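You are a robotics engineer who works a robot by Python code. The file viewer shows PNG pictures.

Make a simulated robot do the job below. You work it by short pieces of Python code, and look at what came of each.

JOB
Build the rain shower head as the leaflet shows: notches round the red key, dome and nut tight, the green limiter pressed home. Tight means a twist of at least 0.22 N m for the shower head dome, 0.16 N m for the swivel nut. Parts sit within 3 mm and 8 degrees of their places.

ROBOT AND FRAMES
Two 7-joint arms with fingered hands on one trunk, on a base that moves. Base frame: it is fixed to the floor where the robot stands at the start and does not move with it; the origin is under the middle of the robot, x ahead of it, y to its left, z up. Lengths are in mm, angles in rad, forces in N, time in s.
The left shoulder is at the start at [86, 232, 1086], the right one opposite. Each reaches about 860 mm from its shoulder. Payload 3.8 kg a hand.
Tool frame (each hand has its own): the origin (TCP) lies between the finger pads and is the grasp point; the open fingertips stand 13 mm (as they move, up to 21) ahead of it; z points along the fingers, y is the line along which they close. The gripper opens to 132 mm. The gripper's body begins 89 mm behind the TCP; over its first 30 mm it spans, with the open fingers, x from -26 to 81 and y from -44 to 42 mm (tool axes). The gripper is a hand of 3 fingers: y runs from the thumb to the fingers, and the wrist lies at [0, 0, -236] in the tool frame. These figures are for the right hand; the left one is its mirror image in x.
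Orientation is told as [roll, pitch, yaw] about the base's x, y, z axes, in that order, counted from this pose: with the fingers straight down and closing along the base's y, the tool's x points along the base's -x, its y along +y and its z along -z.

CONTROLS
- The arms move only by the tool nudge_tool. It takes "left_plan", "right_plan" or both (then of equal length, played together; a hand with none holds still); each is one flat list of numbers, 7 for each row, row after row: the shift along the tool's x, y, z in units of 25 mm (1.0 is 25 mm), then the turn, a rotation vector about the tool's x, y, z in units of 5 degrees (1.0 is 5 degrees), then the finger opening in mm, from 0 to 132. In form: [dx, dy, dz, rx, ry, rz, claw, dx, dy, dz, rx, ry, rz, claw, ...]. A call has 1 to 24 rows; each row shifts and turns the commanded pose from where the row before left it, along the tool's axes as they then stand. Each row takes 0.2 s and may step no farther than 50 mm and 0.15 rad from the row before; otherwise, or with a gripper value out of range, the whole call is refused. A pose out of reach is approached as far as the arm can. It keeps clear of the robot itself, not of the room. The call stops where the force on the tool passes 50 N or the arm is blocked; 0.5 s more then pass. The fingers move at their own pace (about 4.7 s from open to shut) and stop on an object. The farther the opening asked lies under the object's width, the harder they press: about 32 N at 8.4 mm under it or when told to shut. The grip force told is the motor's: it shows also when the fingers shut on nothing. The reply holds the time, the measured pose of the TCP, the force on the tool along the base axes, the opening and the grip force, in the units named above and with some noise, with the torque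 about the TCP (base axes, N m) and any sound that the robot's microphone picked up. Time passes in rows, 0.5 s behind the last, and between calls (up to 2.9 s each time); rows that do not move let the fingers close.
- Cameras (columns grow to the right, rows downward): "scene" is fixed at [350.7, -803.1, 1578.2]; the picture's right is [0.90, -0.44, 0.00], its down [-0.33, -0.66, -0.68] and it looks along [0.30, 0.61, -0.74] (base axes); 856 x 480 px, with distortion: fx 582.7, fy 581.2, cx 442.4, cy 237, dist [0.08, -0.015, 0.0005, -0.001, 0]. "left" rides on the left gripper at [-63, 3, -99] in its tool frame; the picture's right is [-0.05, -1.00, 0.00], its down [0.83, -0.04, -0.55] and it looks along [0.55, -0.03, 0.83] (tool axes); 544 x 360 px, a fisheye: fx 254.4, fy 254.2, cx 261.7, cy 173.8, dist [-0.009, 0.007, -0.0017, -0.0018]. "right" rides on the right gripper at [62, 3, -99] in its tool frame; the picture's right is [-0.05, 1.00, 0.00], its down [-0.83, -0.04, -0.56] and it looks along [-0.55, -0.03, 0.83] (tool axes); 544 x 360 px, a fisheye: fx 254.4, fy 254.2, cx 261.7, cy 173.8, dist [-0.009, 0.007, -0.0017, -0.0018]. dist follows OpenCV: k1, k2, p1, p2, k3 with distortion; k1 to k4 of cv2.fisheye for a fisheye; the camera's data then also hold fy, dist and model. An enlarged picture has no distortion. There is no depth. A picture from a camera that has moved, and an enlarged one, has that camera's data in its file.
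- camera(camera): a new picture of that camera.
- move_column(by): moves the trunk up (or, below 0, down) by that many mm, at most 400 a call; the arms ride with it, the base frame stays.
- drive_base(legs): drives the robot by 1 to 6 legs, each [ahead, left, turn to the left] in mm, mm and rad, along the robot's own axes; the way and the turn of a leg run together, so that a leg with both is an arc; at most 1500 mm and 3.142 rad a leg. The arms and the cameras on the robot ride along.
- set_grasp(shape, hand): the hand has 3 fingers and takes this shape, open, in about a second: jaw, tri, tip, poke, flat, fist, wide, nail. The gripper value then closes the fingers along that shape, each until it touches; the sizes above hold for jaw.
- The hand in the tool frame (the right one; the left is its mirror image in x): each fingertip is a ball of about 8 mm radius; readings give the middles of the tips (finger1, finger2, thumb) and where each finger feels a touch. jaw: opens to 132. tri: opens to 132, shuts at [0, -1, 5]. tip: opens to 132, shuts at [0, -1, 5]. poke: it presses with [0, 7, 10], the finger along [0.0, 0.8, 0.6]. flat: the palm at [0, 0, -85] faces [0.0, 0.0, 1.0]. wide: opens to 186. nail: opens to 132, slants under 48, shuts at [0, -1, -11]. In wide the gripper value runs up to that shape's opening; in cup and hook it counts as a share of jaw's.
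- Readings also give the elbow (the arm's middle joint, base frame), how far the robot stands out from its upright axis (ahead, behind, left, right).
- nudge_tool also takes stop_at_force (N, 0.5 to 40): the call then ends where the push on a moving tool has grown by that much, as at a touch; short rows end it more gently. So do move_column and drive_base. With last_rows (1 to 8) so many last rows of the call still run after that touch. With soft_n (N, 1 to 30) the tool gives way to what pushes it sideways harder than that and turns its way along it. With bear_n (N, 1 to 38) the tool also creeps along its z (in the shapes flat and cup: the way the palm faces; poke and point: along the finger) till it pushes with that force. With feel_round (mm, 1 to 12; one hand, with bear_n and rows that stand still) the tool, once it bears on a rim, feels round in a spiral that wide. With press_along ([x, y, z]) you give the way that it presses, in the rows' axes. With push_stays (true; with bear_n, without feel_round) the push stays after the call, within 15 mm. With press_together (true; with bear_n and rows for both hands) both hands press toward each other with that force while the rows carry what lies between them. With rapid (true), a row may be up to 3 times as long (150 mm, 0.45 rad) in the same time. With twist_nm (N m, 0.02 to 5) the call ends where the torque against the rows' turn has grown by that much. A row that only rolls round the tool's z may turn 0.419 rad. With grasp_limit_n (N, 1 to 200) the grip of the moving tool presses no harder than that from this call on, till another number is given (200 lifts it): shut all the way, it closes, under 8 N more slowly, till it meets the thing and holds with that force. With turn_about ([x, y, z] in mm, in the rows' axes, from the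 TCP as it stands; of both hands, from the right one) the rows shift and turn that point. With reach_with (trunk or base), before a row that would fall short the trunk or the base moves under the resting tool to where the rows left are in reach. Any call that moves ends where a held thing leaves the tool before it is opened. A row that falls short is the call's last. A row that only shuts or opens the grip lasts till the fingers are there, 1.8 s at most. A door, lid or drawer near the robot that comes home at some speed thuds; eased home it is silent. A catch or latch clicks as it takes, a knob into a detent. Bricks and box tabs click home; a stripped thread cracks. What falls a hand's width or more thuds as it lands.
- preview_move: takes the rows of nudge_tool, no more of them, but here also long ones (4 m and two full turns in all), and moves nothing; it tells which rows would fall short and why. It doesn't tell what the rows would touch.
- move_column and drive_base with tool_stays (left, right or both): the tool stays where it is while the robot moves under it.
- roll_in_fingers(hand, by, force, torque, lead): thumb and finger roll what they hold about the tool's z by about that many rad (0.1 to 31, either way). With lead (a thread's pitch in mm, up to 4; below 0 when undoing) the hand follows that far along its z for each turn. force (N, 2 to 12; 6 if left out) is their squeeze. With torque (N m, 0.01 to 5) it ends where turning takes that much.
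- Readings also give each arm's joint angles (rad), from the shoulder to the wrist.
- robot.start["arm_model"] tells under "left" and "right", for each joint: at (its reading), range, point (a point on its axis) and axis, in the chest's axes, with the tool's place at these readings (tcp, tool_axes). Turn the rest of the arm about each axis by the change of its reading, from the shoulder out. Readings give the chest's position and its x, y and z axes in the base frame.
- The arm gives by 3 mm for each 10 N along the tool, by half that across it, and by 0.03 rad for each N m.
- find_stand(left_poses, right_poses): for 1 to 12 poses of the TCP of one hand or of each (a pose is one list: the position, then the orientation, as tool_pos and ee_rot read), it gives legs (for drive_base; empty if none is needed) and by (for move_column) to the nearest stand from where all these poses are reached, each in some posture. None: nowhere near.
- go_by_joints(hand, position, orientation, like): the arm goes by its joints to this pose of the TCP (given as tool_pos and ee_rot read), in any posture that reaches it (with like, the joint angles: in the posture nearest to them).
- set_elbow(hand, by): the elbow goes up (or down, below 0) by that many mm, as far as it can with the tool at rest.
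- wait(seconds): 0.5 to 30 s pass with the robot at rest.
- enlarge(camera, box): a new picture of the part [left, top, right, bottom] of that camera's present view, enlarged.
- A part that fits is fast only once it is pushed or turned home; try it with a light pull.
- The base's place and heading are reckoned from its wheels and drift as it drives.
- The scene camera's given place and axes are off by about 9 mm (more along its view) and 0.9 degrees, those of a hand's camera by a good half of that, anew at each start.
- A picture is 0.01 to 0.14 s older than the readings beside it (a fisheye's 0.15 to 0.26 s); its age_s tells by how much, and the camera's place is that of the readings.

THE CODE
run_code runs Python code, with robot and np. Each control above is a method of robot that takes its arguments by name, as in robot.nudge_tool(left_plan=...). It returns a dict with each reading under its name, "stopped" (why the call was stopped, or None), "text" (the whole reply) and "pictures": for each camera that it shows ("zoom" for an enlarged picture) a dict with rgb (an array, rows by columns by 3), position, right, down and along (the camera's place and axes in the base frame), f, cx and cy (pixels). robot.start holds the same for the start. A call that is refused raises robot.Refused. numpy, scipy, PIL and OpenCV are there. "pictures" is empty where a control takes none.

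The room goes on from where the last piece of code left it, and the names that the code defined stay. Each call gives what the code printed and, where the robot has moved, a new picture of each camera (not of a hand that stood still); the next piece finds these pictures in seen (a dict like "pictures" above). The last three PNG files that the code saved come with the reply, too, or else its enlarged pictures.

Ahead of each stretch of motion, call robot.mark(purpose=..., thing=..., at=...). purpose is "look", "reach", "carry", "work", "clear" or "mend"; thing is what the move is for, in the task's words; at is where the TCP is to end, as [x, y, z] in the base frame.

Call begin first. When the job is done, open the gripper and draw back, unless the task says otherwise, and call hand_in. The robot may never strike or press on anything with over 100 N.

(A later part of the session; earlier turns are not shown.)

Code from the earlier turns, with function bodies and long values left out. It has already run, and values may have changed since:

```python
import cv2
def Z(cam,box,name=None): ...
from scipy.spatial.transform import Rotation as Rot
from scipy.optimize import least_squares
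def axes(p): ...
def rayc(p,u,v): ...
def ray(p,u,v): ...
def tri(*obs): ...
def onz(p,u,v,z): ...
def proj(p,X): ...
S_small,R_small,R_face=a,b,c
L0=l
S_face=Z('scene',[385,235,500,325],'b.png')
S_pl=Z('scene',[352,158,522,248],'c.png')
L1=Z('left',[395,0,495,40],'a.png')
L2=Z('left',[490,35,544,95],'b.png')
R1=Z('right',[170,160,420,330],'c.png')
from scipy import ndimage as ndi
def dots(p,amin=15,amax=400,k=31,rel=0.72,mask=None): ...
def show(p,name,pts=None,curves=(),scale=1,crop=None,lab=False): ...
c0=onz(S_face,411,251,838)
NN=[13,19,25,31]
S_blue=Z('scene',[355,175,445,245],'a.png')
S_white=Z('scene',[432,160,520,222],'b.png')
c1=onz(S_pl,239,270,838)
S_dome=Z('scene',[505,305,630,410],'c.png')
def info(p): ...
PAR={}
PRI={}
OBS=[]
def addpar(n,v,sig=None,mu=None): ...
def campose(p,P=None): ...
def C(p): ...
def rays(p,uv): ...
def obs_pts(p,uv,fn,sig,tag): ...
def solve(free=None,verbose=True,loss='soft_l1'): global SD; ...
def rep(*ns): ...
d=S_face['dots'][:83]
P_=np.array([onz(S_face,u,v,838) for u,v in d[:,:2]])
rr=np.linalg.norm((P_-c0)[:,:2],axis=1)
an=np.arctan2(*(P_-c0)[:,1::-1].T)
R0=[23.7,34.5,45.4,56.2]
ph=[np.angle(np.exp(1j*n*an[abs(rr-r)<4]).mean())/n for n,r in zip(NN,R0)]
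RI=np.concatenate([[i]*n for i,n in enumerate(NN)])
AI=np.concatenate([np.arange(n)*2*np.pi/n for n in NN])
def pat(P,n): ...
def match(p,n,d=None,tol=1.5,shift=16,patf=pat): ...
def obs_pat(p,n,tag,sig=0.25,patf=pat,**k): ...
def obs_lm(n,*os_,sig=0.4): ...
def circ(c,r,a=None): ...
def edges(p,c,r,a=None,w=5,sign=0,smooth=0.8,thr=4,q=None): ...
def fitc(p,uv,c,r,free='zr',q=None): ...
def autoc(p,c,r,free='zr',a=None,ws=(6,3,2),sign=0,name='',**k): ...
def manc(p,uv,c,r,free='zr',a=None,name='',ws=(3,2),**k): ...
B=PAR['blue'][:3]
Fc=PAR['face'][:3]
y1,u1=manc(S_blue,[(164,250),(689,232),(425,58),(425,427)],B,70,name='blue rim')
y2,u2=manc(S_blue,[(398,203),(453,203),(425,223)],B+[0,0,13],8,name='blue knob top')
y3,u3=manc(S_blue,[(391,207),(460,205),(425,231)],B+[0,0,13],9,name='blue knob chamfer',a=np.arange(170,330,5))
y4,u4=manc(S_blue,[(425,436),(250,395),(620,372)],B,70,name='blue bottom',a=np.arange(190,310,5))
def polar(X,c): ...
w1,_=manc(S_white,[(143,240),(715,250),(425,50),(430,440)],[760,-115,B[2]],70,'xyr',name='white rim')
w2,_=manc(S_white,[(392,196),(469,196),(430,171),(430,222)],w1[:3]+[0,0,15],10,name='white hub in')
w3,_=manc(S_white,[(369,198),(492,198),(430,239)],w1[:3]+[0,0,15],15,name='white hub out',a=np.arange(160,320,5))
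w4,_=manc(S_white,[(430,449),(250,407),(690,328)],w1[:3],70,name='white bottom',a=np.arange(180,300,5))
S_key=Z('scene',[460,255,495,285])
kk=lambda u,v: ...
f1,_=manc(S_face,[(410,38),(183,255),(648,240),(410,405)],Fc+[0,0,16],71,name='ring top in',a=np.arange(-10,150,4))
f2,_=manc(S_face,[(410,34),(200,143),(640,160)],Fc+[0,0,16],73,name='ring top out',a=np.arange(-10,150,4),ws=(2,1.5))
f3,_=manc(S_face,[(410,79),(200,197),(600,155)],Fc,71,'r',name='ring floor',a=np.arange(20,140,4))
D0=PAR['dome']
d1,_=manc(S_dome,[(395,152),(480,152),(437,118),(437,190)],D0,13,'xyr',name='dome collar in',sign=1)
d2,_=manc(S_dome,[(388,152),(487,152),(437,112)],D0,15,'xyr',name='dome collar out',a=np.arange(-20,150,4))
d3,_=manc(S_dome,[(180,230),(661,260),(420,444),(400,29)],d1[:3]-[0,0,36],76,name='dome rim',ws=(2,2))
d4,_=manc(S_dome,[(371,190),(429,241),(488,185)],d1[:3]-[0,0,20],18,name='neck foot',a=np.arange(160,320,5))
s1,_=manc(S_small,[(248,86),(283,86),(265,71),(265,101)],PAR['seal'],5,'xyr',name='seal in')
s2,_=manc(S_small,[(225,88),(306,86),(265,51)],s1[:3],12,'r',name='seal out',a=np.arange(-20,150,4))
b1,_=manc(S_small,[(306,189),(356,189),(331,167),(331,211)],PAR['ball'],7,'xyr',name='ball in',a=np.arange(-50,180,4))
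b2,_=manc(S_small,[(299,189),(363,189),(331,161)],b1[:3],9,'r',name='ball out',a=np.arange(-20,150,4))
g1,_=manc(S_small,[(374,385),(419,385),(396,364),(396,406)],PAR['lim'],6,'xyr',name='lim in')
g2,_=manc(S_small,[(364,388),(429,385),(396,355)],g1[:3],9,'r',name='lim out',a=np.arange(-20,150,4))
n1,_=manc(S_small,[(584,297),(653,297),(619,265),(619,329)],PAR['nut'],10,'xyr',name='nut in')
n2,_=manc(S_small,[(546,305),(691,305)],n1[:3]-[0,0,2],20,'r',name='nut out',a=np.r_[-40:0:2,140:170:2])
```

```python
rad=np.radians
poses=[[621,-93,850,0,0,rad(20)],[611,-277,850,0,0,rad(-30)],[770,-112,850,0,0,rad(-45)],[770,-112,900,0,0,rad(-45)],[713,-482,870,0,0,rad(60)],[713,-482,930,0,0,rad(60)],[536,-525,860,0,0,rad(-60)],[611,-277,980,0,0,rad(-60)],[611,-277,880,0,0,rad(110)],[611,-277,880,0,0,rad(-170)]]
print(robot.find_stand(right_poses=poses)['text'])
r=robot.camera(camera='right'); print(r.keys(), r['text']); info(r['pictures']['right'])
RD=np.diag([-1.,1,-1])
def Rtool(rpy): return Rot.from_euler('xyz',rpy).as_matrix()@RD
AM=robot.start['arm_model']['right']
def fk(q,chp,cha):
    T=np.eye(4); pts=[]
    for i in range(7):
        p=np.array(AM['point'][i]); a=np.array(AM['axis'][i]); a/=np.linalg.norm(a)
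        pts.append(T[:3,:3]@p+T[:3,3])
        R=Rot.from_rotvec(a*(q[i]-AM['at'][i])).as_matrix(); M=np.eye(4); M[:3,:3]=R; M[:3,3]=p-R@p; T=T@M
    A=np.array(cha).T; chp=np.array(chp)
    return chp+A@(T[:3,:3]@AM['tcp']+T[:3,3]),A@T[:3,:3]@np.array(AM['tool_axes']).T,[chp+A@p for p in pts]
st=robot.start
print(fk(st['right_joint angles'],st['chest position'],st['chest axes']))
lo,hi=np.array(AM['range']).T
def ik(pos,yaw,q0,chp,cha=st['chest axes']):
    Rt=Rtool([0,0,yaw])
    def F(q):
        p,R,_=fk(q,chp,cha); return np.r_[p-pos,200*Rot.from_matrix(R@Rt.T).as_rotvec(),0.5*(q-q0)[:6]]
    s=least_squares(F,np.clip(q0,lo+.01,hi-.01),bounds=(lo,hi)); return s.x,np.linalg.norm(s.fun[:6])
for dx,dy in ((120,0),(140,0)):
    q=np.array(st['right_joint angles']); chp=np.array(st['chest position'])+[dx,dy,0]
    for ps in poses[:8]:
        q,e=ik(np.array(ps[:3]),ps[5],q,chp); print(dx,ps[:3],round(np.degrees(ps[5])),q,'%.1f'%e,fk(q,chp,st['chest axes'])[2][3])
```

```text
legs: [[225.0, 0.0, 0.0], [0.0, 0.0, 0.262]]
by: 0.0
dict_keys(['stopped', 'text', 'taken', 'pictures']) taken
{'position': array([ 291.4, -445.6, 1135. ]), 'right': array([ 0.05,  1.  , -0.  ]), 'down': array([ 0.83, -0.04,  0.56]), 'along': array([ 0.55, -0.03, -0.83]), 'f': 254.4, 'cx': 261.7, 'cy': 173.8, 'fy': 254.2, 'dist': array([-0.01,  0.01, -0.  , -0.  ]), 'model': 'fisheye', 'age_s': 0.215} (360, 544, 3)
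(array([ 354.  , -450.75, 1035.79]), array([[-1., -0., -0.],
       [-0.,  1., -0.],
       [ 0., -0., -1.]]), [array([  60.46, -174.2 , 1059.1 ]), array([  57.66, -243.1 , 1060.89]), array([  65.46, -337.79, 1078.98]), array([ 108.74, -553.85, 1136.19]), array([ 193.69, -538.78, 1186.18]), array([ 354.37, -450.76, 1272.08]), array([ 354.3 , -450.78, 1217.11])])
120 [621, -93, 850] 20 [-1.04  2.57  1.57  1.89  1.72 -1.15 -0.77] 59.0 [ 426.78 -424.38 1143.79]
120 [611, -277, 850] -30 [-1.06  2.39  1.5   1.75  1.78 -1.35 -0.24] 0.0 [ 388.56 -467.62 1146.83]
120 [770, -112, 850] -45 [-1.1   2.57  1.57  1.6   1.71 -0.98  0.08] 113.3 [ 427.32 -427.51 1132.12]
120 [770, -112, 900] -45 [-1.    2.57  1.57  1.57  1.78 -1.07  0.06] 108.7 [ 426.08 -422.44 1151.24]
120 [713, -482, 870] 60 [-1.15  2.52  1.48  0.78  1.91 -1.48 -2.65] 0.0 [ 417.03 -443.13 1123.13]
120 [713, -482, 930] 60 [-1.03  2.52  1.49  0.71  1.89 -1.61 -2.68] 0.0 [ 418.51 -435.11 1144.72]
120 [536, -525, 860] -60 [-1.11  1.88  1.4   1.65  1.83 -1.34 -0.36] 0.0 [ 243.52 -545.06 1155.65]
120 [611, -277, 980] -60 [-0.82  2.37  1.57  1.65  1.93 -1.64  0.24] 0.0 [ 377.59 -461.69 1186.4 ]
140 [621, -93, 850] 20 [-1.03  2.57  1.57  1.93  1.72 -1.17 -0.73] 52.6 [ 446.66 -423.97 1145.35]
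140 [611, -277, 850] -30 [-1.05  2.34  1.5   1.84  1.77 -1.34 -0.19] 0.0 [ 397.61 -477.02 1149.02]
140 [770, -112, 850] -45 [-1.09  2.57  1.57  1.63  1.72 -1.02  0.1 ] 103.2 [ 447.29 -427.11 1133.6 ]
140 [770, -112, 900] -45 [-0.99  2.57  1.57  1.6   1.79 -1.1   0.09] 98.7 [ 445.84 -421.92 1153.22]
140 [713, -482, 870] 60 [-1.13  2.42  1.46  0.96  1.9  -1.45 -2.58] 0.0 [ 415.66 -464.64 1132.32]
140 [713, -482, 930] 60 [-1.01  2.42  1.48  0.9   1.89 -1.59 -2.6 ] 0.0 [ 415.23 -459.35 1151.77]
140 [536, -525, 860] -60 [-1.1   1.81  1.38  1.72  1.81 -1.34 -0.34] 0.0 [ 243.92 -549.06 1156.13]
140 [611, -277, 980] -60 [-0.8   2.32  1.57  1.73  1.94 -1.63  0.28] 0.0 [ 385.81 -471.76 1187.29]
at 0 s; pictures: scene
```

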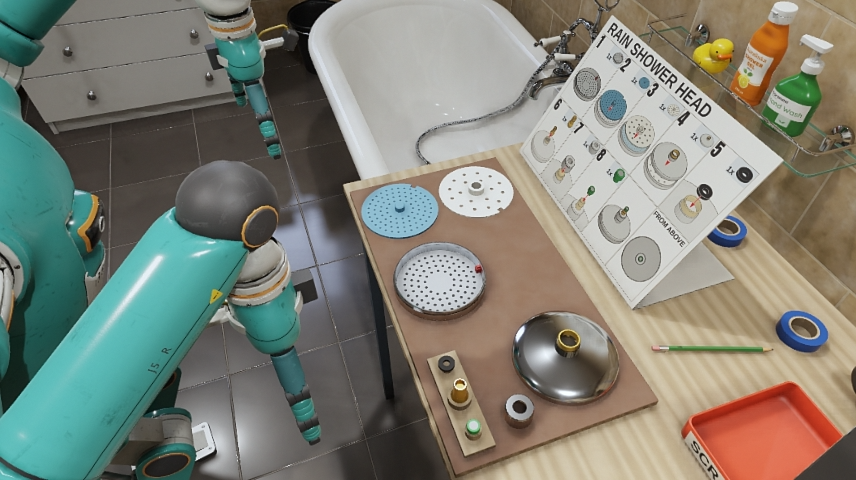

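```python
pr=robot.start['pictures']['right']; pl=robot.start['pictures']['left']
for uv in [(190,80),(55,88),(203,75),(358,88),(192,160)]: print(uv,onz(pr,*uv,0))
for uv in [(233,113),(275,114),(440,180),(470,250),(330,255)]: print('L',uv,onz(pl,*uv,0))
Z('right',[20,10,220,190],'a.png'); Z('left',[380,90,544,300],'b.png')
poses=[[621,-93,850,0,0,rad(0)],[611,-277,850,0,0,rad(-50)],[770,-112,850,0,0,rad(-90)],[770,-112,900,0,0,rad(-90)],[713,-482,870,0,0,rad(0)],[713,-482,930,0,0,rad(0)],[536,-525,860,0,0,rad(-30)],[536,-525,950,0,0,rad(-30)],[604,-529,850,0,0,rad(0)],[611,-277,980,0,0,rad(-30)]]
print(robot.find_stand(left_poses=poses)['text'])
AM=robot.start['arm_model']['left']; lo,hi=np.array(AM['range']).T
for dx,dy,h in ((170,-280,-15),(150,-320,-10),(150,-250,-25)):
    Rz=Rot.from_rotvec([0,0,rad(h)]).as_matrix()
    q=np.array(st['left_joint angles']); chp=Rz@np.array(st['chest position'])+[dx,dy,0]; cha=np.array(st['chest axes'])@Rz.T
    print('stand',dx,dy,h,'right wrist',Rz@[354,-451,1272]+[dx,dy,0],'elbow',Rz@[109,-554,1135]+[dx,dy,0],'left tcp',Rz@[439,-13,1037]+[dx,dy,0])
    for ps in poses:
        q,e=ik(np.array(ps[:3]),ps[5],q,chp,cha); print(ps[:3],round(np.degrees(ps[5])),q,'%.1f'%e,fk(q,chp,cha)[2][3])
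```

```text
(190, 80) [ 515.12 -786.22    0.  ]
(55, 88) [  403.42 -1623.82     0.  ]
(203, 75) [ 498.74 -721.88    0.  ]
(358, 88) [585.2   -5.79   0.  ]
(192, 160) [ 940.95 -850.71    0.  ]
L (233, 113) [ 85.79 105.63   0.  ]
L (275, 114) [ 90.29 -92.66   0.  ]
L (440, 180) [ -237.82 -1228.38     0.  ]
L (470, 250) [-1067.62 -2210.8      0.  ]
L (330, 255) [-943.   -589.35    0.  ]
legs: [[300.0, -375.0, 0.0]]
by: 0.0
stand 170 -280 -15 right wrist [ 395.21 -807.25 1272.  ] elbow [ 131.9  -843.33 1135.  ] left tcp [ 590.68 -406.18 1037.  ]
[621, -93, 850] 0 [ 2.25  1.72 -1.85  2.31 -1.44  1.28 -0.31] 0.0 [ 504.61  169.99 1168.19]
[611, -277, 850] -50 [ 2.27  1.11 -1.73  2.12 -1.38  1.24 -0.76] 0.0 [ 612.54    7.38 1178.76]
[770, -112, 850] -90 [ 2.18  1.42 -1.81  1.7  -1.31  1.29 -2.22] 0.0 [ 573.64  100.36 1162.29]
[770, -112, 900] -90 [ 2.26  1.44 -1.78  1.68 -1.26  1.4  -2.23] 0.0 [ 566.2   102.82 1178.06]
[713, -482, 870] 0 [ 2.27  0.44 -1.67  1.05 -1.2   1.41 -0.27] 0.0 [ 607.14 -204.97 1144.58]
[713, -482, 930] 0 [ 2.35  0.45 -1.63  1.   -1.15  1.51 -0.3 ] 0.0 [ 599.02 -205.64 1173.38]
[536, -525, 860] -30 [ 2.34  0.34 -1.59  1.48 -1.26  1.32 -0.25] 0.0 [ 586.55 -237.39 1160.66]
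[536, -525, 950] -30 [ 2.46  0.38 -1.5   1.42 -1.14  1.46 -0.3 ] 0.0 [ 574.37 -229.08 1205.68]
[604, -529, 850] 0 [ 2.29  0.33 -1.63  1.27 -1.25  1.34  0.05] 0.0 [ 591.68 -235.9  1144.28]
[611, -277, 980] -30 [ 2.44  1.18 -1.54  2.02 -1.12  1.5  -0.51] 0.0 [ 588.96   21.1  1224.28]
stand 150 -320 -10 right wrist [ 420.31 -825.62 1272.  ] elbow [ 161.14 -884.51 1135.  ] left tcp [ 580.07 -409.03 1037.  ]
[621, -93, 850] 0 [ 2.25  1.66 -1.85  2.17 -1.41  1.27 -0.49] 0.0 [ 461.03  145.51 1169.6 ]
[611, -277, 850] -50 [ 2.27  1.11 -1.74  2.05 -1.36  1.24 -0.93] 0.0 [ 566.31    4.01 1178.26]
[770, -112, 850] -90 [ 2.16  1.31 -1.81  1.51 -1.27  1.3  -2.38] 0.0 [ 540.91   66.48 1157.67]
[770, -112, 900] -90 [ 2.25  1.33 -1.78  1.5  -1.23  1.41 -2.4 ] 0.0 [ 534.11   67.57 1175.53]
[713, -482, 870] 0 [ 2.27  0.4  -1.68  0.98 -1.18  1.41 -0.39] 0.0 [ 575.23 -219.02 1142.05]
[713, -482, 930] 0 [ 2.36  0.41 -1.64  0.93 -1.14  1.51 -0.42] 0.0 [ 567.11 -221.02 1170.68]
[536, -525, 860] -30 [ 2.34  0.36 -1.6   1.51 -1.26  1.31 -0.33] 0.0 [ 563.46 -234.86 1163.27]
[536, -525, 950] -30 [ 2.47  0.4  -1.5   1.46 -1.14  1.46 -0.38] 0.0 [ 550.39 -227.13 1208.19]
[604, -529, 850] 0 [ 2.3   0.34 -1.63  1.27 -1.25  1.34 -0.03] 0.0 [ 566.39 -238.33 1145.62]
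[611, -277, 980] -30 [ 2.44  1.17 -1.57  1.95 -1.12  1.5  -0.66] 0.0 [ 542.62   14.   1223.59]
stand 150 -250 -25 right wrist [ 280.23 -808.35 1272.  ] elbow [  14.66 -798.16 1135.  ] left tcp [ 542.38 -447.31 1037.  ]
[621, -93, 850] 0 [ 2.24  1.91 -1.86  2.36 -1.46  1.31 -0.27] 0.0 [ 514.48  176.75 1159.13]
[611, -277, 850] -50 [ 2.24  1.27 -1.74  2.16 -1.4   1.25 -0.72] 0.0 [ 626.7     7.99 1175.5 ]
[770, -112, 850] -90 [ 2.16  1.61 -1.83  1.76 -1.33  1.29 -2.18] 0.0 [ 582.24  108.53 1160.74]
[770, -112, 900] -90 [ 2.25  1.63 -1.79  1.74 -1.29  1.42 -2.19] 0.0 [ 575.42  112.23 1172.16]
[713, -482, 870] 0 [ 2.23  0.61 -1.67  1.11 -1.22  1.41 -0.22] 0.0 [ 621.42 -199.95 1144.79]
[713, -482, 930] 0 [ 2.31  0.62 -1.64  1.06 -1.17  1.51 -0.25] 0.0 [ 613.69 -200.03 1173.03]
[536, -525, 860] -30 [ 2.29  0.49 -1.61  1.5  -1.28  1.34 -0.21] 0.0 [ 598.3  -239.03 1157.59]
[536, -525, 950] -30 [ 2.42  0.53 -1.53  1.44 -1.16  1.48 -0.26] 0.0 [ 586.8  -230.74 1202.03]
[604, -529, 850] 0 [ 2.25  0.49 -1.64  1.3  -1.27  1.35  0.1 ] 0.0 [ 604.29 -235.34 1142.74]
[611, -277, 980] -30 [ 2.41  1.33 -1.55  2.06 -1.13  1.53 -0.45] 0.0 [ 606.66   21.98 1214.88]
at 0 s; pictures: scene, a.png, b.png
```

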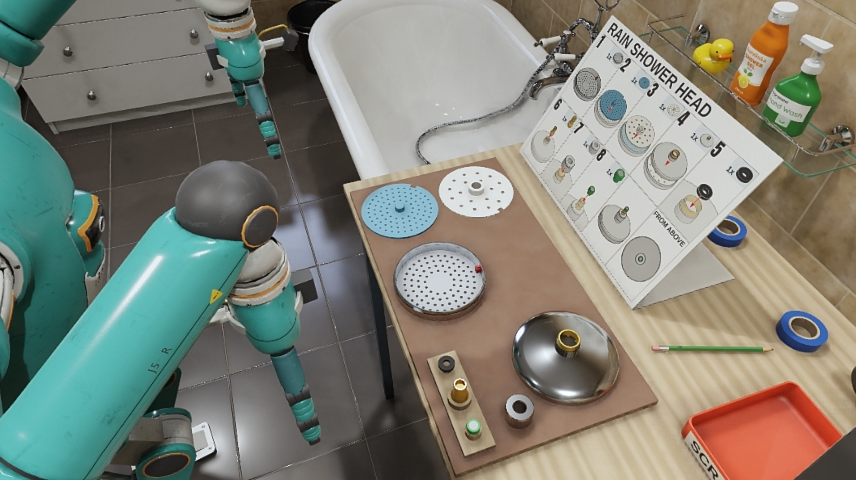

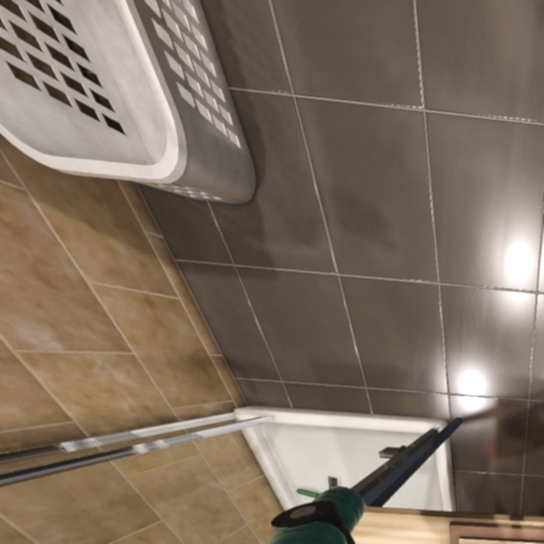

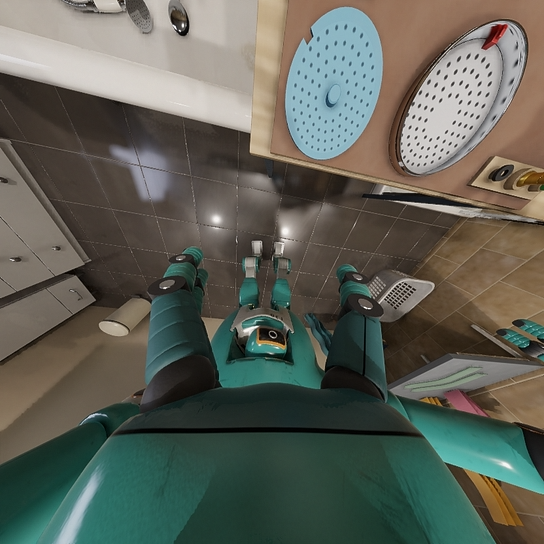

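```python
za=Z('right',[60,60,230,200],'a.png'); zb=Z('right',[0,150,170,340],'b.png'); zc=Z('scene',[700,380,856,480],'c.png')
info(za);info(zb)
for uv in [(180,87),(140,110),(112,145)]: print(ray(pr,*uv)[1],np.degrees(np.arctan2(*ray(pr,*uv)[1][1::-1])),onz(pr,*uv,40))
ps_=robot.start['pictures']['scene']
for uv in [(803,468),(855,430)]: print(ray(ps_,*uv)[1],np.degrees(np.arctan2(*ray(ps_,*uv)[1][1::-1])))
```

```text
{'position': array([ 291.4, -445.6, 1135. ]), 'right': array([ 0.05,  1.  , -0.  ]), 'down': array([ 0.83, -0.04,  0.56]), 'along': array([ 0.55, -0.03, -0.83]), 'f': 541.2, 'cx': 611.9, 'cy': 408.5, 'age_s': 0.215} (544, 544, 3)
{'position': array([ 291.4, -445.6, 1135. ]), 'right': array([ 0.05,  1.  , -0.  ]), 'down': array([ 0.83, -0.04,  0.56]), 'along': array([ 0.55, -0.03, -0.83]), 'f': 236.7, 'cx': 507.3, 'cy': 36.3, 'age_s': 0.215} (544, 544, 3)
[ 0.2  -0.32 -0.92] -57.49460777636742 [ 533.83 -826.07   40.  ]
[ 0.25 -0.47 -0.85] -61.74973651088364 [  618.63 -1054.6     40.  ]
[ 0.34 -0.57 -0.75] -59.360840109915884 [  790.67 -1288.5     40.  ]
[ 0.58  0.07 -0.81] 6.9942699689655505
[ 0.64  0.07 -0.76] 6.539205498957967
at 0 s; pictures: a.png, b.png, c.png
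```

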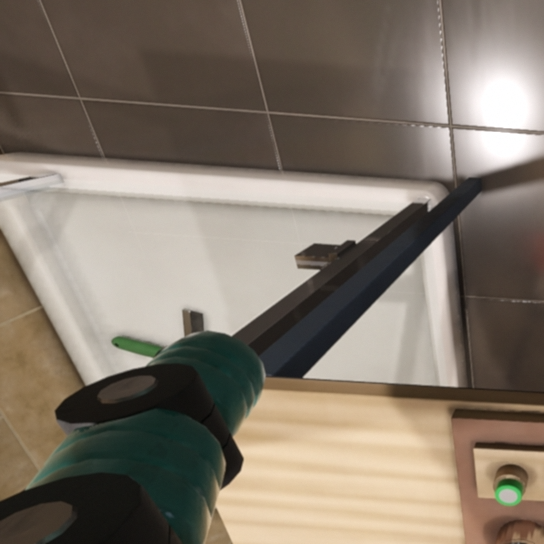

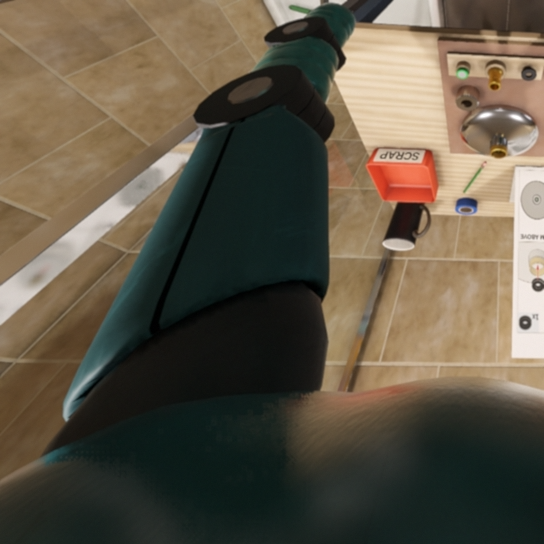

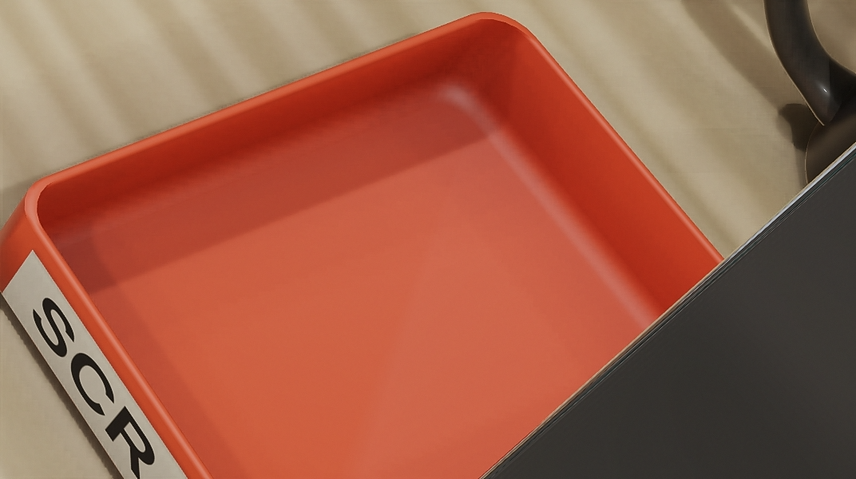

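```python
robot.mark(purpose='reach',thing='shower head parts on the mat',at=[546,-445,1037])
r=robot.drive_base(legs=[[201,-220,rad(-24)]]); print(r['text']); last=r
```

```text
t: 2.9
left_tool_pos: [554.4, -456.4, 1034.8]
left_ee_rot: [0.0, -0.001, -0.422]
left_ft_force: [0.3, -0.8, 0.9]
left_torque: [0.03, -0.02, -0.01]
left_gripper_width: 131.8
left_gripper_force: 0.0
left_shape: jaw
left_fingertips: [[-11.9, 74.2, 4.7], [11.9, 73.5, 5.5], [-0.1, -75.8, 3.9]]
left_joint angles: [2.585, 0.782, -1.539, 1.635, -0.997, 1.55, -0.202]
left_elbow: [591.6, -160.8, 1261.8]
right_tool_pos: [297.6, -820.0, 1034.2]
right_ee_rot: [0.0, 0.001, -0.424]
right_ft_force: [1.0, 0.1, -0.2]
right_torque: [0.01, -0.03, 0.01]
right_gripper_width: 131.5
right_gripper_force: 0.1
right_shape: jaw
right_fingertips: [[12.9, 74.0, 5.1], [-12.1, 73.8, 5.4], [0.2, -75.2, 5.0]]
right_joint angles: [-0.161, 1.775, 1.176, 1.857, 1.934, -2.011, -1.07]
right_elbow: [31.4, -810.7, 1136.6]
trunk travel left (down, up): [-369.0, 113.0]
robot x, y, heading: [157.9, -262.9, -0.422]
stands out: [527.0, 280.0, 333.0, 622.0]
chest position: [197.9, -280.7, 1069.7]
chest axes: [[0.8096, -0.3646, -0.4601], [0.4108, 0.9117, 0.0003], [0.4194, -0.1893, 0.8879]]
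at 3 s; pictures: scene, right, left
```

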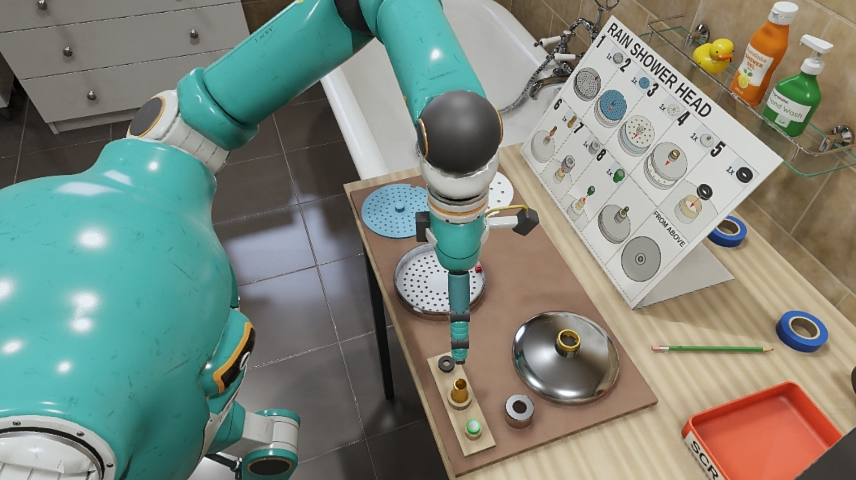

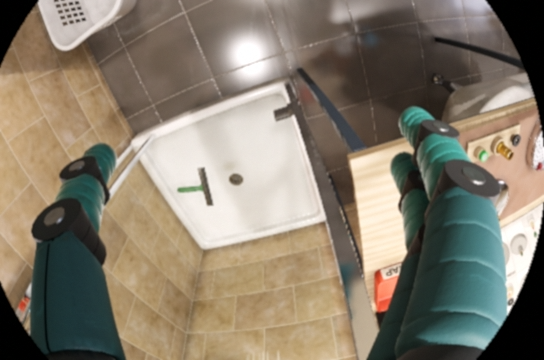

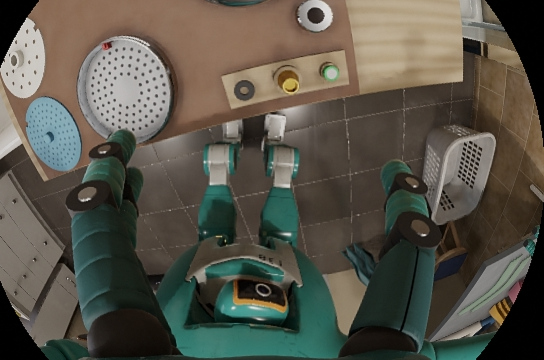

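```python
addpar('ep0',[0,0,0],[8,8,0.02]); addpar('r0',np.zeros(6),[.5]*3+[.002]*3)
SHOT=[0]
def newshot(sig=0.4):
    SHOT[0]+=1; n='s%d'%SHOT[0]; addpar(n,np.zeros(6),[sig]*3+[.0015]*3); return n
def ZX(cam,X,r,name=None,shot=None,full=None):
    f=full or seen[cam]; f=dict(f); f['cam']=cam
    pts=np.vstack([circ(np.array(X)+[0,0,dz],r) for dz in (-5,5)]); U=proj(C(f),pts); H,W=f['rgb'].shape[:2]
    box=[int(max(0,U[:,0].min())),int(max(0,U[:,1].min())),int(min(W,U[:,0].max()+1)),int(min(H,U[:,1].max()+1))]
    p=Z(cam,box,name); p['cam']=cam
    if shot: p['shot']=shot
    return p
sh=newshot()
A1=ZX('left',Fc,75,'a.png',sh); A2=ZX('left',[560,-480,860],65,'b.png',sh); A3=ZX('left',[690,-100,836],75,'c.png',sh)
for p in (A1,A2,A3): info(p)
print(proj(C(A2),np.array([PAR[n] for n in ('seal','ball','lim','nut','rackA','rackB')])))
```

```text
{'position': array([ 613.1, -477. , 1133.5]), 'right': array([-0.36, -0.93,  0.  ]), 'down': array([-0.78,  0.3 ,  0.56]), 'along': array([-0.52,  0.2 , -0.83]), 'f': 823.1, 'cx': 840.9, 'cy': 622.1, 'age_s': 0.186, 'cam': 'left', 'shot': 's1'} (544, 544, 3)
{'position': array([ 613.1, -477. , 1133.5]), 'right': array([-0.36, -0.93,  0.  ]), 'down': array([-0.78,  0.3 ,  0.56]), 'along': array([-0.52,  0.2 , -0.83]), 'f': 914.5, 'cx': 191.2, 'cy': 718.3, 'age_s': 0.186, 'cam': 'left', 'shot': 's1'} (544, 544, 3)
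{'position': array([ 613.1, -477. , 1133.5]), 'right': array([-0.36, -0.93,  0.  ]), 'down': array([-0.78,  0.3 ,  0.56]), 'along': array([-0.52,  0.2 , -0.83]), 'f': 654.2, 'cx': 1194.1, 'cy': 575.5, 'age_s': 0.186, 'cam': 'left', 'shot': 's1'} (544, 544, 3)
[[104.   425.92]
 [273.82 405.32]
 [439.12 341.97]
 [387.7   62.82]
 [ 59.04 491.37]
 [ 14.7  364.01]]
at 3 s; pictures: a.png, b.png, c.png
```

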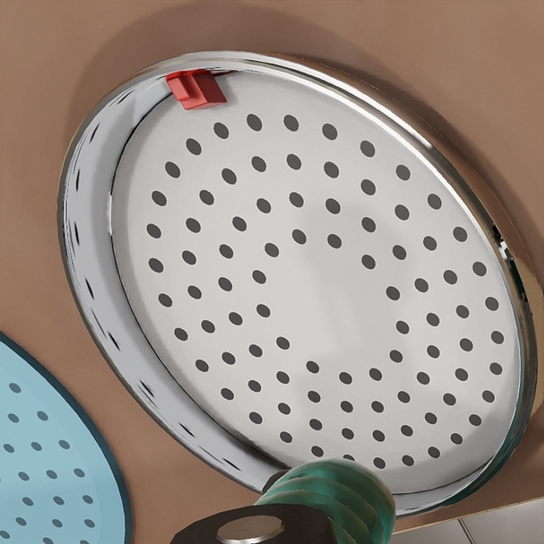

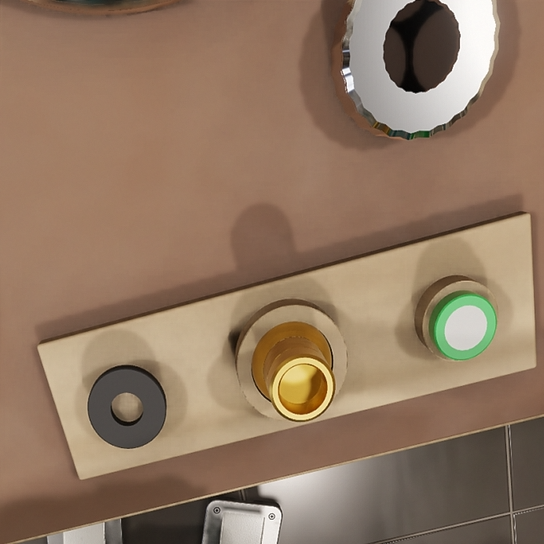

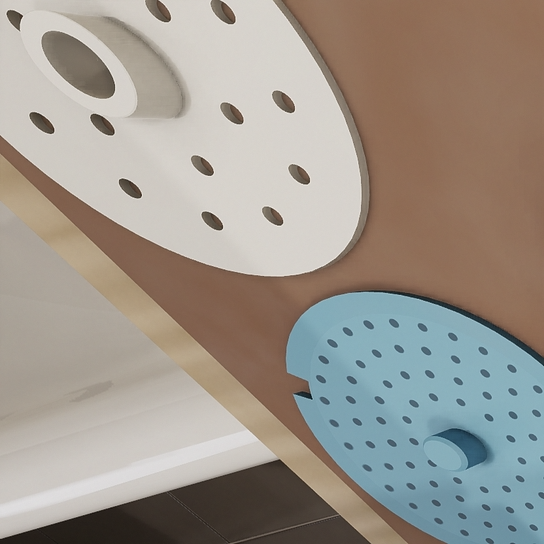

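```python
_cp=campose
def campose(p,P=None):
    if p['cam']=='scene': p['epoch']='ep0'
    return _cp(p,P)
def obs_circ(p,uv,cf,rf,sig,tag):
    D0=rays(p,uv)
    def f(P):
        o,R=campose(p,P); D=D0@R.T; c=cf(P); X=o+D*((c[2]-o[2])/D[:,2:]); return (np.linalg.norm(X[:,:2]-c[:2],axis=1)-rf(P))/sig
    OBS.append((tag,f,sig))
A1['dots']=dots(A1,k=41); A3['dots']=dots(A3,rel=0.8)
obs_lm('seal',(A2,127,408),sig=1);obs_lm('ball',(A2,302,389),sig=1);obs_lm('lim',(A2,465,328),sig=1);obs_lm('nut',(A2,421,45),sig=1)
solve(['ep0','face','blue','seal','ball','lim','nut','rackA','rackB','dome','matC'],verbose=False)
obs_pat(A1,'face','A1',shift=4); obs_pat(A3,'blue','A3',shift=6)
solve(verbose=False)
OBS[:]=[o for o in OBS if not (o[0] in('seal_s','ball_s','lim_s','nut_s','dome_s') or o[2]==1 or o[0].startswith('rackB'))]
def add_c(p,n,r,a=None,ws=(4,2,2),sign=0,sig=0.4,rn=None,cf=None):
    rn=rn or 'r_'+n; cf=cf or (lambda P:P[n][:3])
    if rn not in PAR: addpar(rn,r)
    y,uv=autoc(p,cf(PAR),PAR[rn][0],'xyr',a=a,ws=ws,sign=sign,name=n+' '+p['cam']); print('    off',y[:2]-cf(PAR)[:2])
    obs_circ(p,uv[::2],cf,lambda P:P[rn][0],sig,n+'C'+p['cam'][0]+p.get('shot','')); return y
for p in (S_small,A2):
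    add_c(p,'seal',5,a=np.arange(140,330,4) if p is S_small else np.arange(-120,40,4)) if False else None
    add_c(p,'lim',6); add_c(p,'nut',9.55); add_c(p,'ball',8.24,sign=-1,ws=(2.5,1.5,1.5))
add_c(S_small,'seal',4.95); add_c(A2,'seal',4.95,ws=(2,1.5))
add_c(S_dome,'dome',13.17,sign=1)
w1,_=manc(S_white,[(143,240),(715,250),(425,50),(430,440)],[770,-115,PAR['blue'][2]],70,'xyr',name='white rim')
addpar('white',w1[:3]); addpar('hubh',13)
add_c(S_white,'white',70); add_c(S_white,'white',9.4,rn='r_hub',cf=lambda P:P['white']+[0,0,P['hubh'][0]])
add_c(A3,'white',9.4,rn='r_hub',cf=lambda P:P['white']+[0,0,P['hubh'][0]],ws=(8,3,2)); add_c(A3,'white',70,a=np.arange(100,200,3),ws=(4,2,2))
solve(); rep(*PAR)
```

```text
match face left [78.19 -1.9   0.9 ] 87 0.03888000723795704
match blue left [62.32 -3.9   1.7 ] 67 0.04053124284906887
lim scene [ 536.85 -533.87  859.77    6.01] med err 0.00 72
    off [0.06 0.01]
nut scene [ 605.34 -537.95  855.32    9.57] med err 0.07 72
    off [-0.17  0.09]
ball scene [ 543.36 -484.4   880.68    8.28] med err 0.00 72
    off [ 0.16 -0.13]
lim left [ 536.94 -533.56  859.77    6.  ] med err 0.00 72
    off [0.15 0.32]
nut left [ 605.21 -537.86  855.32    9.57] med err 0.06 62
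    off [-0.3   0.18]
ball left [ 543.13 -484.46  880.68    8.26] med err 0.00 72
    off [-0.06 -0.18]
seal scene [ 549.57 -433.57  853.93    4.95] med err 0.00 72
    off [ 0.06 -0.13]
seal left [ 549.76 -433.29  853.93    4.96] med err 0.01 72
    off [0.25 0.15]
dome scene [ 714.6  -491.89  880.46   13.19] med err 0.00 72
    off [-0.08  0.09]
white rim [ 775.26 -122.45  835.85   70.09] med err 0.05 71
white scene [ 775.26 -122.45  835.85   70.09] med err 0.06 71
    off [-0. -0.]
white scene [ 775.29 -122.43  848.85    9.43] med err 0.00 72
    off [0.03 0.02]
white left [ 775.16 -122.76  848.85    9.41] med err 0.00 72
    off [-0.1  -0.31]
white left [ 775.33 -122.68  835.85   69.97] med err 0.01 34
    off [ 0.07 -0.23]
cost 28.57750978103577 Sface:0.04 Rface:0.02 Lface:0.03 Sblue:0.03 Lblue:0.03 seal_r:0.16 seal_l:0.30 ball_r:0.25 lim_r:0.14 nut_r:0.08 rackA_s:0.08 rackA_r:0.08 dome_r:0.18 matC_s:0.02 matC_r:0.02 A1:0.03 A3:0.03 limCs:0.02 nutCs:0.08 ballCs:0.05 limCls1:0.02 nutCls1:0.07 ballCls1:0.03 sealCs:0.09 sealCls1:0.09 domeCs:0.05 whiteCs:0.08 whiteCs:0.03 whiteCls1:0.03 whiteCls1:0.03
scene [-0.07 -0.44 -9.49  0.2   0.29  0.27] +- [3.74 3.08 6.71 0.04 0.16 0.18]
right [ 1.27 -0.58 11.46  0.42 -0.03 -0.18] +- [3.06 3.04 3.34 0.13 0.17 0.21]
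left [ 1.14  4.12 -3.8   0.51  0.06  0.06] +- [3.49 3.27 3.42 0.05 0.13 0.2 ]
rad [24.1  35.15 46.2  57.21] +- [0.21 0.3  0.4  0.49]
ph [-0.25 -0.04  0.06 -0.08] +- [0. 0. 0. 0.]
face [ 614.   -286.09  834.75    0.  ] +- [3.87 4.35 4.19 0.  ]
blue [ 626.39 -102.4   835.88    0.87] +- [4.34 5.64 4.19 0.  ]
seal [ 549.55 -433.39  853.65] +- [3.36 3.45 4.1 ]
ball [ 543.12 -484.58  881.03] +- [3.27 3.21 3.97]
lim [ 536.77 -533.8   859.61] +- [3.19 3.03 4.07]
nut [ 605.14 -538.01  855.52] +- [3.45 3.08 4.09]
rackA [ 531.56 -407.21  838.11] +- [3.38 3.6  4.27]
rackB [  99112.71  175658.67 -486260.09] +- [0. 0. 0.]
dome [ 714.36 -491.98  880.6 ] +- [4.08 3.41 4.01]
matC [ 789.69 -606.76  831.5 ] +- [4.51 3.29 4.28]
ep0 [ 5.85 -2.97 -0.01] +- [2.1  3.66 0.  ]
r0 [ 0.04  0.02 -0.07 -0.01  0.04  0.01] +- [0.5  0.5  0.5  0.11 0.11 0.11]
s1 [-0.01  0.01  0.8  -0.12 -0.07  0.01] +- [0.4  0.4  0.29 0.05 0.06 0.08]
r_lim [6.01] +- [0.07]
r_nut [9.56] +- [0.1]
r_ball [8.26] +- [0.09]
r_seal [4.94] +- [0.06]
r_dome [13.17] +- [0.13]
white [ 775.67 -121.66  834.91] +- [5.04 5.66 4.22]
hubh [13.] +- [0.15]
r_white [70.14] +- [0.61]
r_hub [9.44] +- [0.09]
at 3 s; pictures: none, as the robot has not moved
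```

```python
del PAR['rackB']
from scipy.interpolate import BSpline
def cur(): return np.array(last['left_tool_pos'],float),Rtool(last['left_ee_rot'])
def brief(r):
    print('t',r['t'],'pos',r['left_tool_pos'],'rot',np.degrees(r['left_ee_rot']),'F',r['left_ft_force'],'T',r['left_torque'],'w',r['left_gripper_width'],'gf',r['left_gripper_force'],'stop:',r['stopped'])
    print('  tips',r['left_fingertips'],'q',r['left_joint angles'],'chest',r['chest position'],{k:v for k,v in r.items() if k not in robot.start and k!='pictures'})
def rows_from(poses,ws,start=None):
    p,R=start or cur(); out=[]
    for (p2,R2),w in zip(poses,ws):
        out+=list(R.T@(p2-p)/25)+list(np.degrees(Rot.from_matrix(R.T@R2).as_rotvec())/5)+[w]; p,R=p2,R2
    return [float(x) for x in out]
def path(pts,yaw,n,w,turn=(0,1),tilt=(0,0),wfn=None,ease=(1,1)):
    p0,R0_=cur(); rpy0=np.array(last['left_ee_rot']); cp=np.array([p0]+[np.array(p,float) for p in pts]); k=min(2,len(cp)-1)
    sp=BSpline(np.r_[[0]*k,np.linspace(0,1,len(cp)-k+1),[1]*k],cp,k); X=sp(np.linspace(0,1,600))
    L=np.r_[0,np.cumsum(np.linalg.norm(np.diff(X,axis=0),axis=1)+1e-9)]
    t=np.arange(1,n+1)/n; s=(1-np.cos(np.pi*t))/2
    y0=rpy0[2]; j7=last['left_joint angles'][6]; y0+=2*np.pi*np.round((j7-y0)/2/np.pi); rpy0[2]=y0
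    rpy1=np.array([tilt[0],tilt[1],y0 if yaw is None else rad(yaw)])
    u=np.clip((t-turn[0])/(turn[1]-turn[0]),0,1); u=0.6*u+0.4*(1-np.cos(np.pi*u))/2
    poses=[(np.array([np.interp(si*L[-1],L,X[:,j]) for j in range(3)]),Rtool(rpy0+(rpy1-rpy0)*ui)) for si,ui in zip(s,u)]
    rows=rows_from(poses,[w]*n if np.isscalar(w) else w); A=np.array(rows).reshape(-1,7)
    print('len %.0f maxstep %.1f mm %.3f rad'%(L[-1],np.linalg.norm(A[:,:3],axis=1).max()*25,rad(np.linalg.norm(A[:,3:6],axis=1).max()*5)))
    return rows
LOG=[]
def do(rows,**k):
    global last
    last=robot.nudge_tool(left_plan=rows,**k); LOG.append({a:b for a,b in last.items() if a!='pictures'}); brief(last); return last
def mark(pu,th,at): robot.mark(purpose=pu,thing=th,at=[float(round(x,1)) for x in at])
B=PAR['blue'][:3].copy(); tg=B+[0,0,52]
rows=path([B+[-10,-45,150],tg],25,16,40)
pv=robot.preview_move(left_plan=rows); print(pv['text'])
```

```text
len 401 maxstep 39.1 mm 0.066 rad
every row is in reach
left fingertips at the last pose, as now bent (base frame): [[607.0, -29.0, 883.0], [585.0, -39.0, 883.0], [659.0, -169.0, 884.0]]
at 3 s; pictures: scene
```

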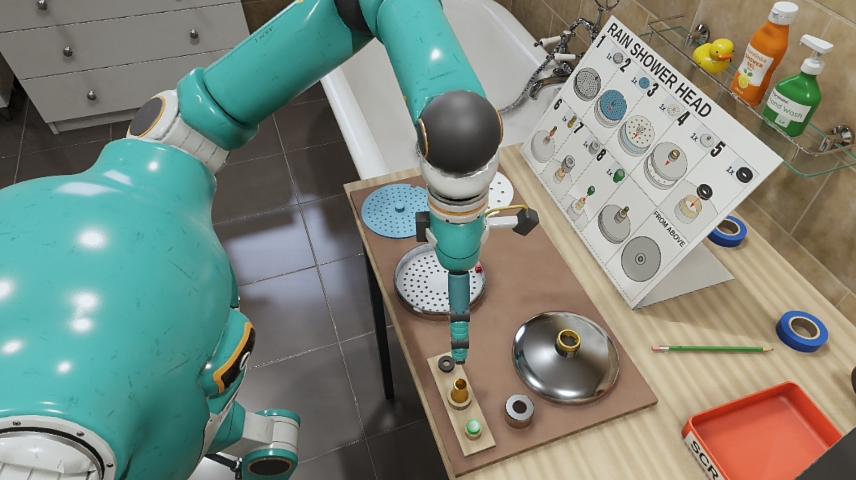

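```python
mark('reach','blue nozzle mat',tg)
rows=path([B+[-10,-45,150],tg],25,16,34)
do(rows); print(last['text'])
```

```text
len 401 maxstep 39.1 mm 0.066 rad
t 6.5 pos [627.7, -100.5, 889.3] rot [-0.23 -0.11 24.98] F [-0.5, -1.0, 1.1] T [0.03, -0.01, 0.0] w 33.6 gf 0.1 stop: None
  tips [[-12.1, 24.7, 5.0], [11.9, 25.1, 4.1], [0.7, -26.2, 4.1]] q [2.295, 1.937, -1.77, 2.349, -1.361, 1.424, 0.133] chest [197.8, -280.5, 1069.8] {"left joints allow a turn about the tool's z of": [3.142, -2.793]}
t: 6.5
left_tool_pos: [627.7, -100.5, 889.3]
left_ee_rot: [-0.004, -0.002, 0.436]
left_ft_force: [-0.5, -1.0, 1.1]
left_torque: [0.03, -0.01, 0.0]
left_gripper_width: 33.6
left_gripper_force: 0.1
left_shape: jaw
left_fingertips: [[-12.1, 24.7, 5.0], [11.9, 25.1, 4.1], [0.7, -26.2, 4.1]]
left_joint angles: [2.295, 1.937, -1.77, 2.349, -1.361, 1.424, 0.133]
left_elbow: [513.2, 174.0, 1164.1]
right_tool_pos: [297.5, -819.8, 1034.5]
right_ee_rot: [0.0, 0.001, -0.424]
right_ft_force: [-0.3, -0.6, -0.4]
right_torque: [-0.05, 0.01, -0.03]
right_gripper_width: 131.5
right_gripper_force: 0.1
right_shape: jaw
right_fingertips: [[12.9, 74.0, 5.1], [-12.1, 73.8, 5.4], [0.2, -75.2, 5.0]]
right_joint angles: [-0.161, 1.775, 1.176, 1.857, 1.934, -2.011, -1.07]
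right_elbow: [28.6, -812.6, 1137.3]
left joints allow a turn about the tool's z of: [3.142, -2.793]
trunk travel left (down, up): [-369.0, 113.0]
robot x, y, heading: [158.0, -263.1, -0.422]
stands out: [422.0, 280.0, 617.0, 622.0]
chest position: [197.8, -280.5, 1069.8]
chest axes: [[0.8096, -0.3649, -0.4598], [0.4109, 0.9117, 0.0], [0.4192, -0.1889, 0.888]]
at 7 s; pictures: scene, left
```

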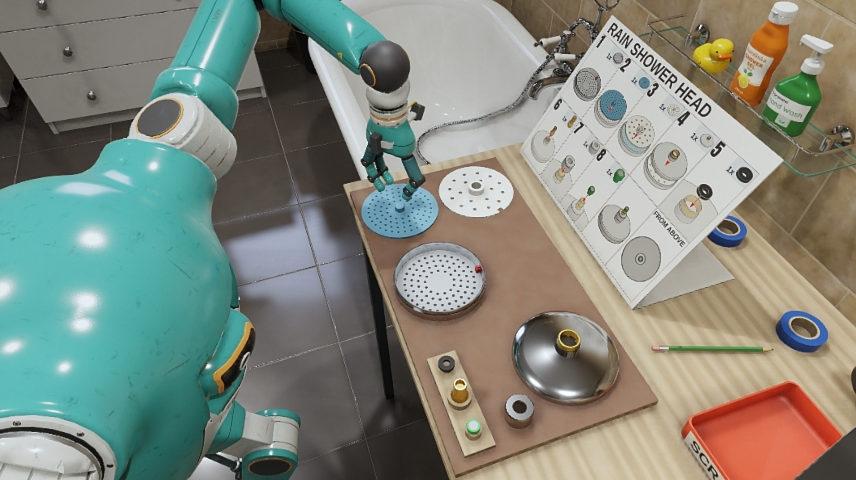

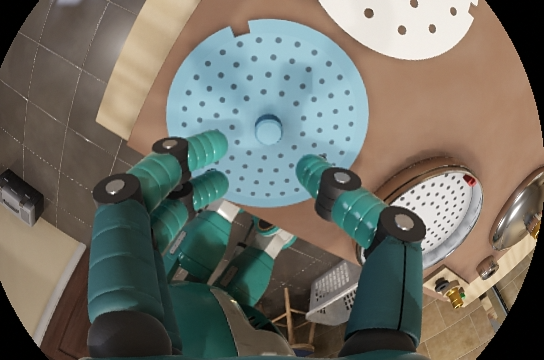

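```python
sh=newshot()
B1=ZX('left',B,72,None,sh); B2=ZX('left',PAR['face'][:3],70,None,sh); B3=Z('left',[175,100,365,230]); B3['cam']='left'; B3['shot']=sh
B1['dots']=dots(B1,rel=0.8); B2['dots']=dots(B2,amin=8)
obs_pat(B1,'blue','B1',shift=6); obs_pat(B2,'face','B2',shift=8)
solve(); rep('scene','left','ep0','rad','face','blue','white','s1','s2')
SH=Z('scene',[355,125,445,220]); SH['cam']='scene'
def tipsW(r=None):
    r=r or last; return np.array(r['left_tool_pos'])+np.array(r['left_fingertips'])@Rtool(r['left_ee_rot']).T
def sph(q,c,r=8):
    d=c-q['position']; d/=np.linalg.norm(d); a=np.cross(d,[0,0,1]); a/=np.linalg.norm(a); b=np.cross(d,a); t=np.linspace(0,2*np.pi,30)
    return proj(q,c+r*(np.outer(np.cos(t),a)+np.outer(np.sin(t),b)))
show(B3,'a.png',curves=[sph(C(B3),c) for c in tipsW()],scale=2)
show(SH,'b.png',curves=[sph(C(SH),c) for c in tipsW()],scale=2.4,crop=(180,20,680,479))
info(B3)
```

```text
match blue left [70.2 -0.4  4.5] 71 0.0466419853285879
match face left [42.97 -1.    6.  ] 42 0.05566996849643023
cost 32.51079088989259 Sface:0.04 Rface:0.02 Lface:0.03 Sblue:0.03 Lblue:0.03 seal_r:0.15 seal_l:0.30 ball_r:0.24 lim_r:0.14 nut_r:0.08 rackA_s:0.08 rackA_r:0.08 dome_r:0.18 matC_s:0.02 matC_r:0.02 A1:0.03 A3:0.03 limCs:0.02 nutCs:0.08 ballCs:0.05 limCls1:0.02 nutCls1:0.07 ballCls1:0.03 sealCs:0.09 sealCls1:0.09 domeCs:0.05 whiteCs:0.08 whiteCs:0.03 whiteCls1:0.03 whiteCls1:0.03 B1:0.03 B2:0.03
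scene [-2.04 -2.4  -4.09  0.19  0.41  0.39] +- [2.87 2.78 3.75 0.04 0.13 0.14]
left [ 1.09  2.52 -4.91  0.51 -0.03  0.21] +- [1.71 2.25 2.9  0.05 0.11 0.16]
ep0 [ 7.52 -6.6  -0.01] +- [1.1  1.24 0.  ]
rad [23.96 34.93 45.91 56.86] +- [0.07 0.1  0.13 0.16]
face [ 616.34 -287.97  836.69    0.  ] +- [1.29 1.49 3.45 0.  ]
blue [ 629.09 -105.42  837.79    0.87] +- [1.36 1.56 3.45 0.  ]
white [ 777.42 -124.91  836.82] +- [1.7  2.09 3.48]
s1 [ 0.04 -0.02  0.85 -0.11 -0.08  0.04] +- [0.4  0.4  0.28 0.05 0.06 0.06]
s2 [-0.06  0.04 -0.12  0.03 -0.   -0.06] +- [0.4  0.4  0.35 0.04 0.07 0.06]
{'position': array([682.7, -70.1, 988.5]), 'right': array([ 0.47, -0.88,  0.  ]), 'down': array([-0.74, -0.39,  0.55]), 'along': array([-0.49, -0.26, -0.83]), 'f': 671.3, 'cx': 245.5, 'cy': 298.5, 'age_s': 0.173, 'cam': 'left', 'shot': 's2', '_R': array([[ 0.47, -0.74, -0.49],
       [-0.88, -0.39, -0.26],
       [ 0.  ,  0.55, -0.83]])} (544, 544, 3)
at 7 s; pictures: a.png, b.png
```

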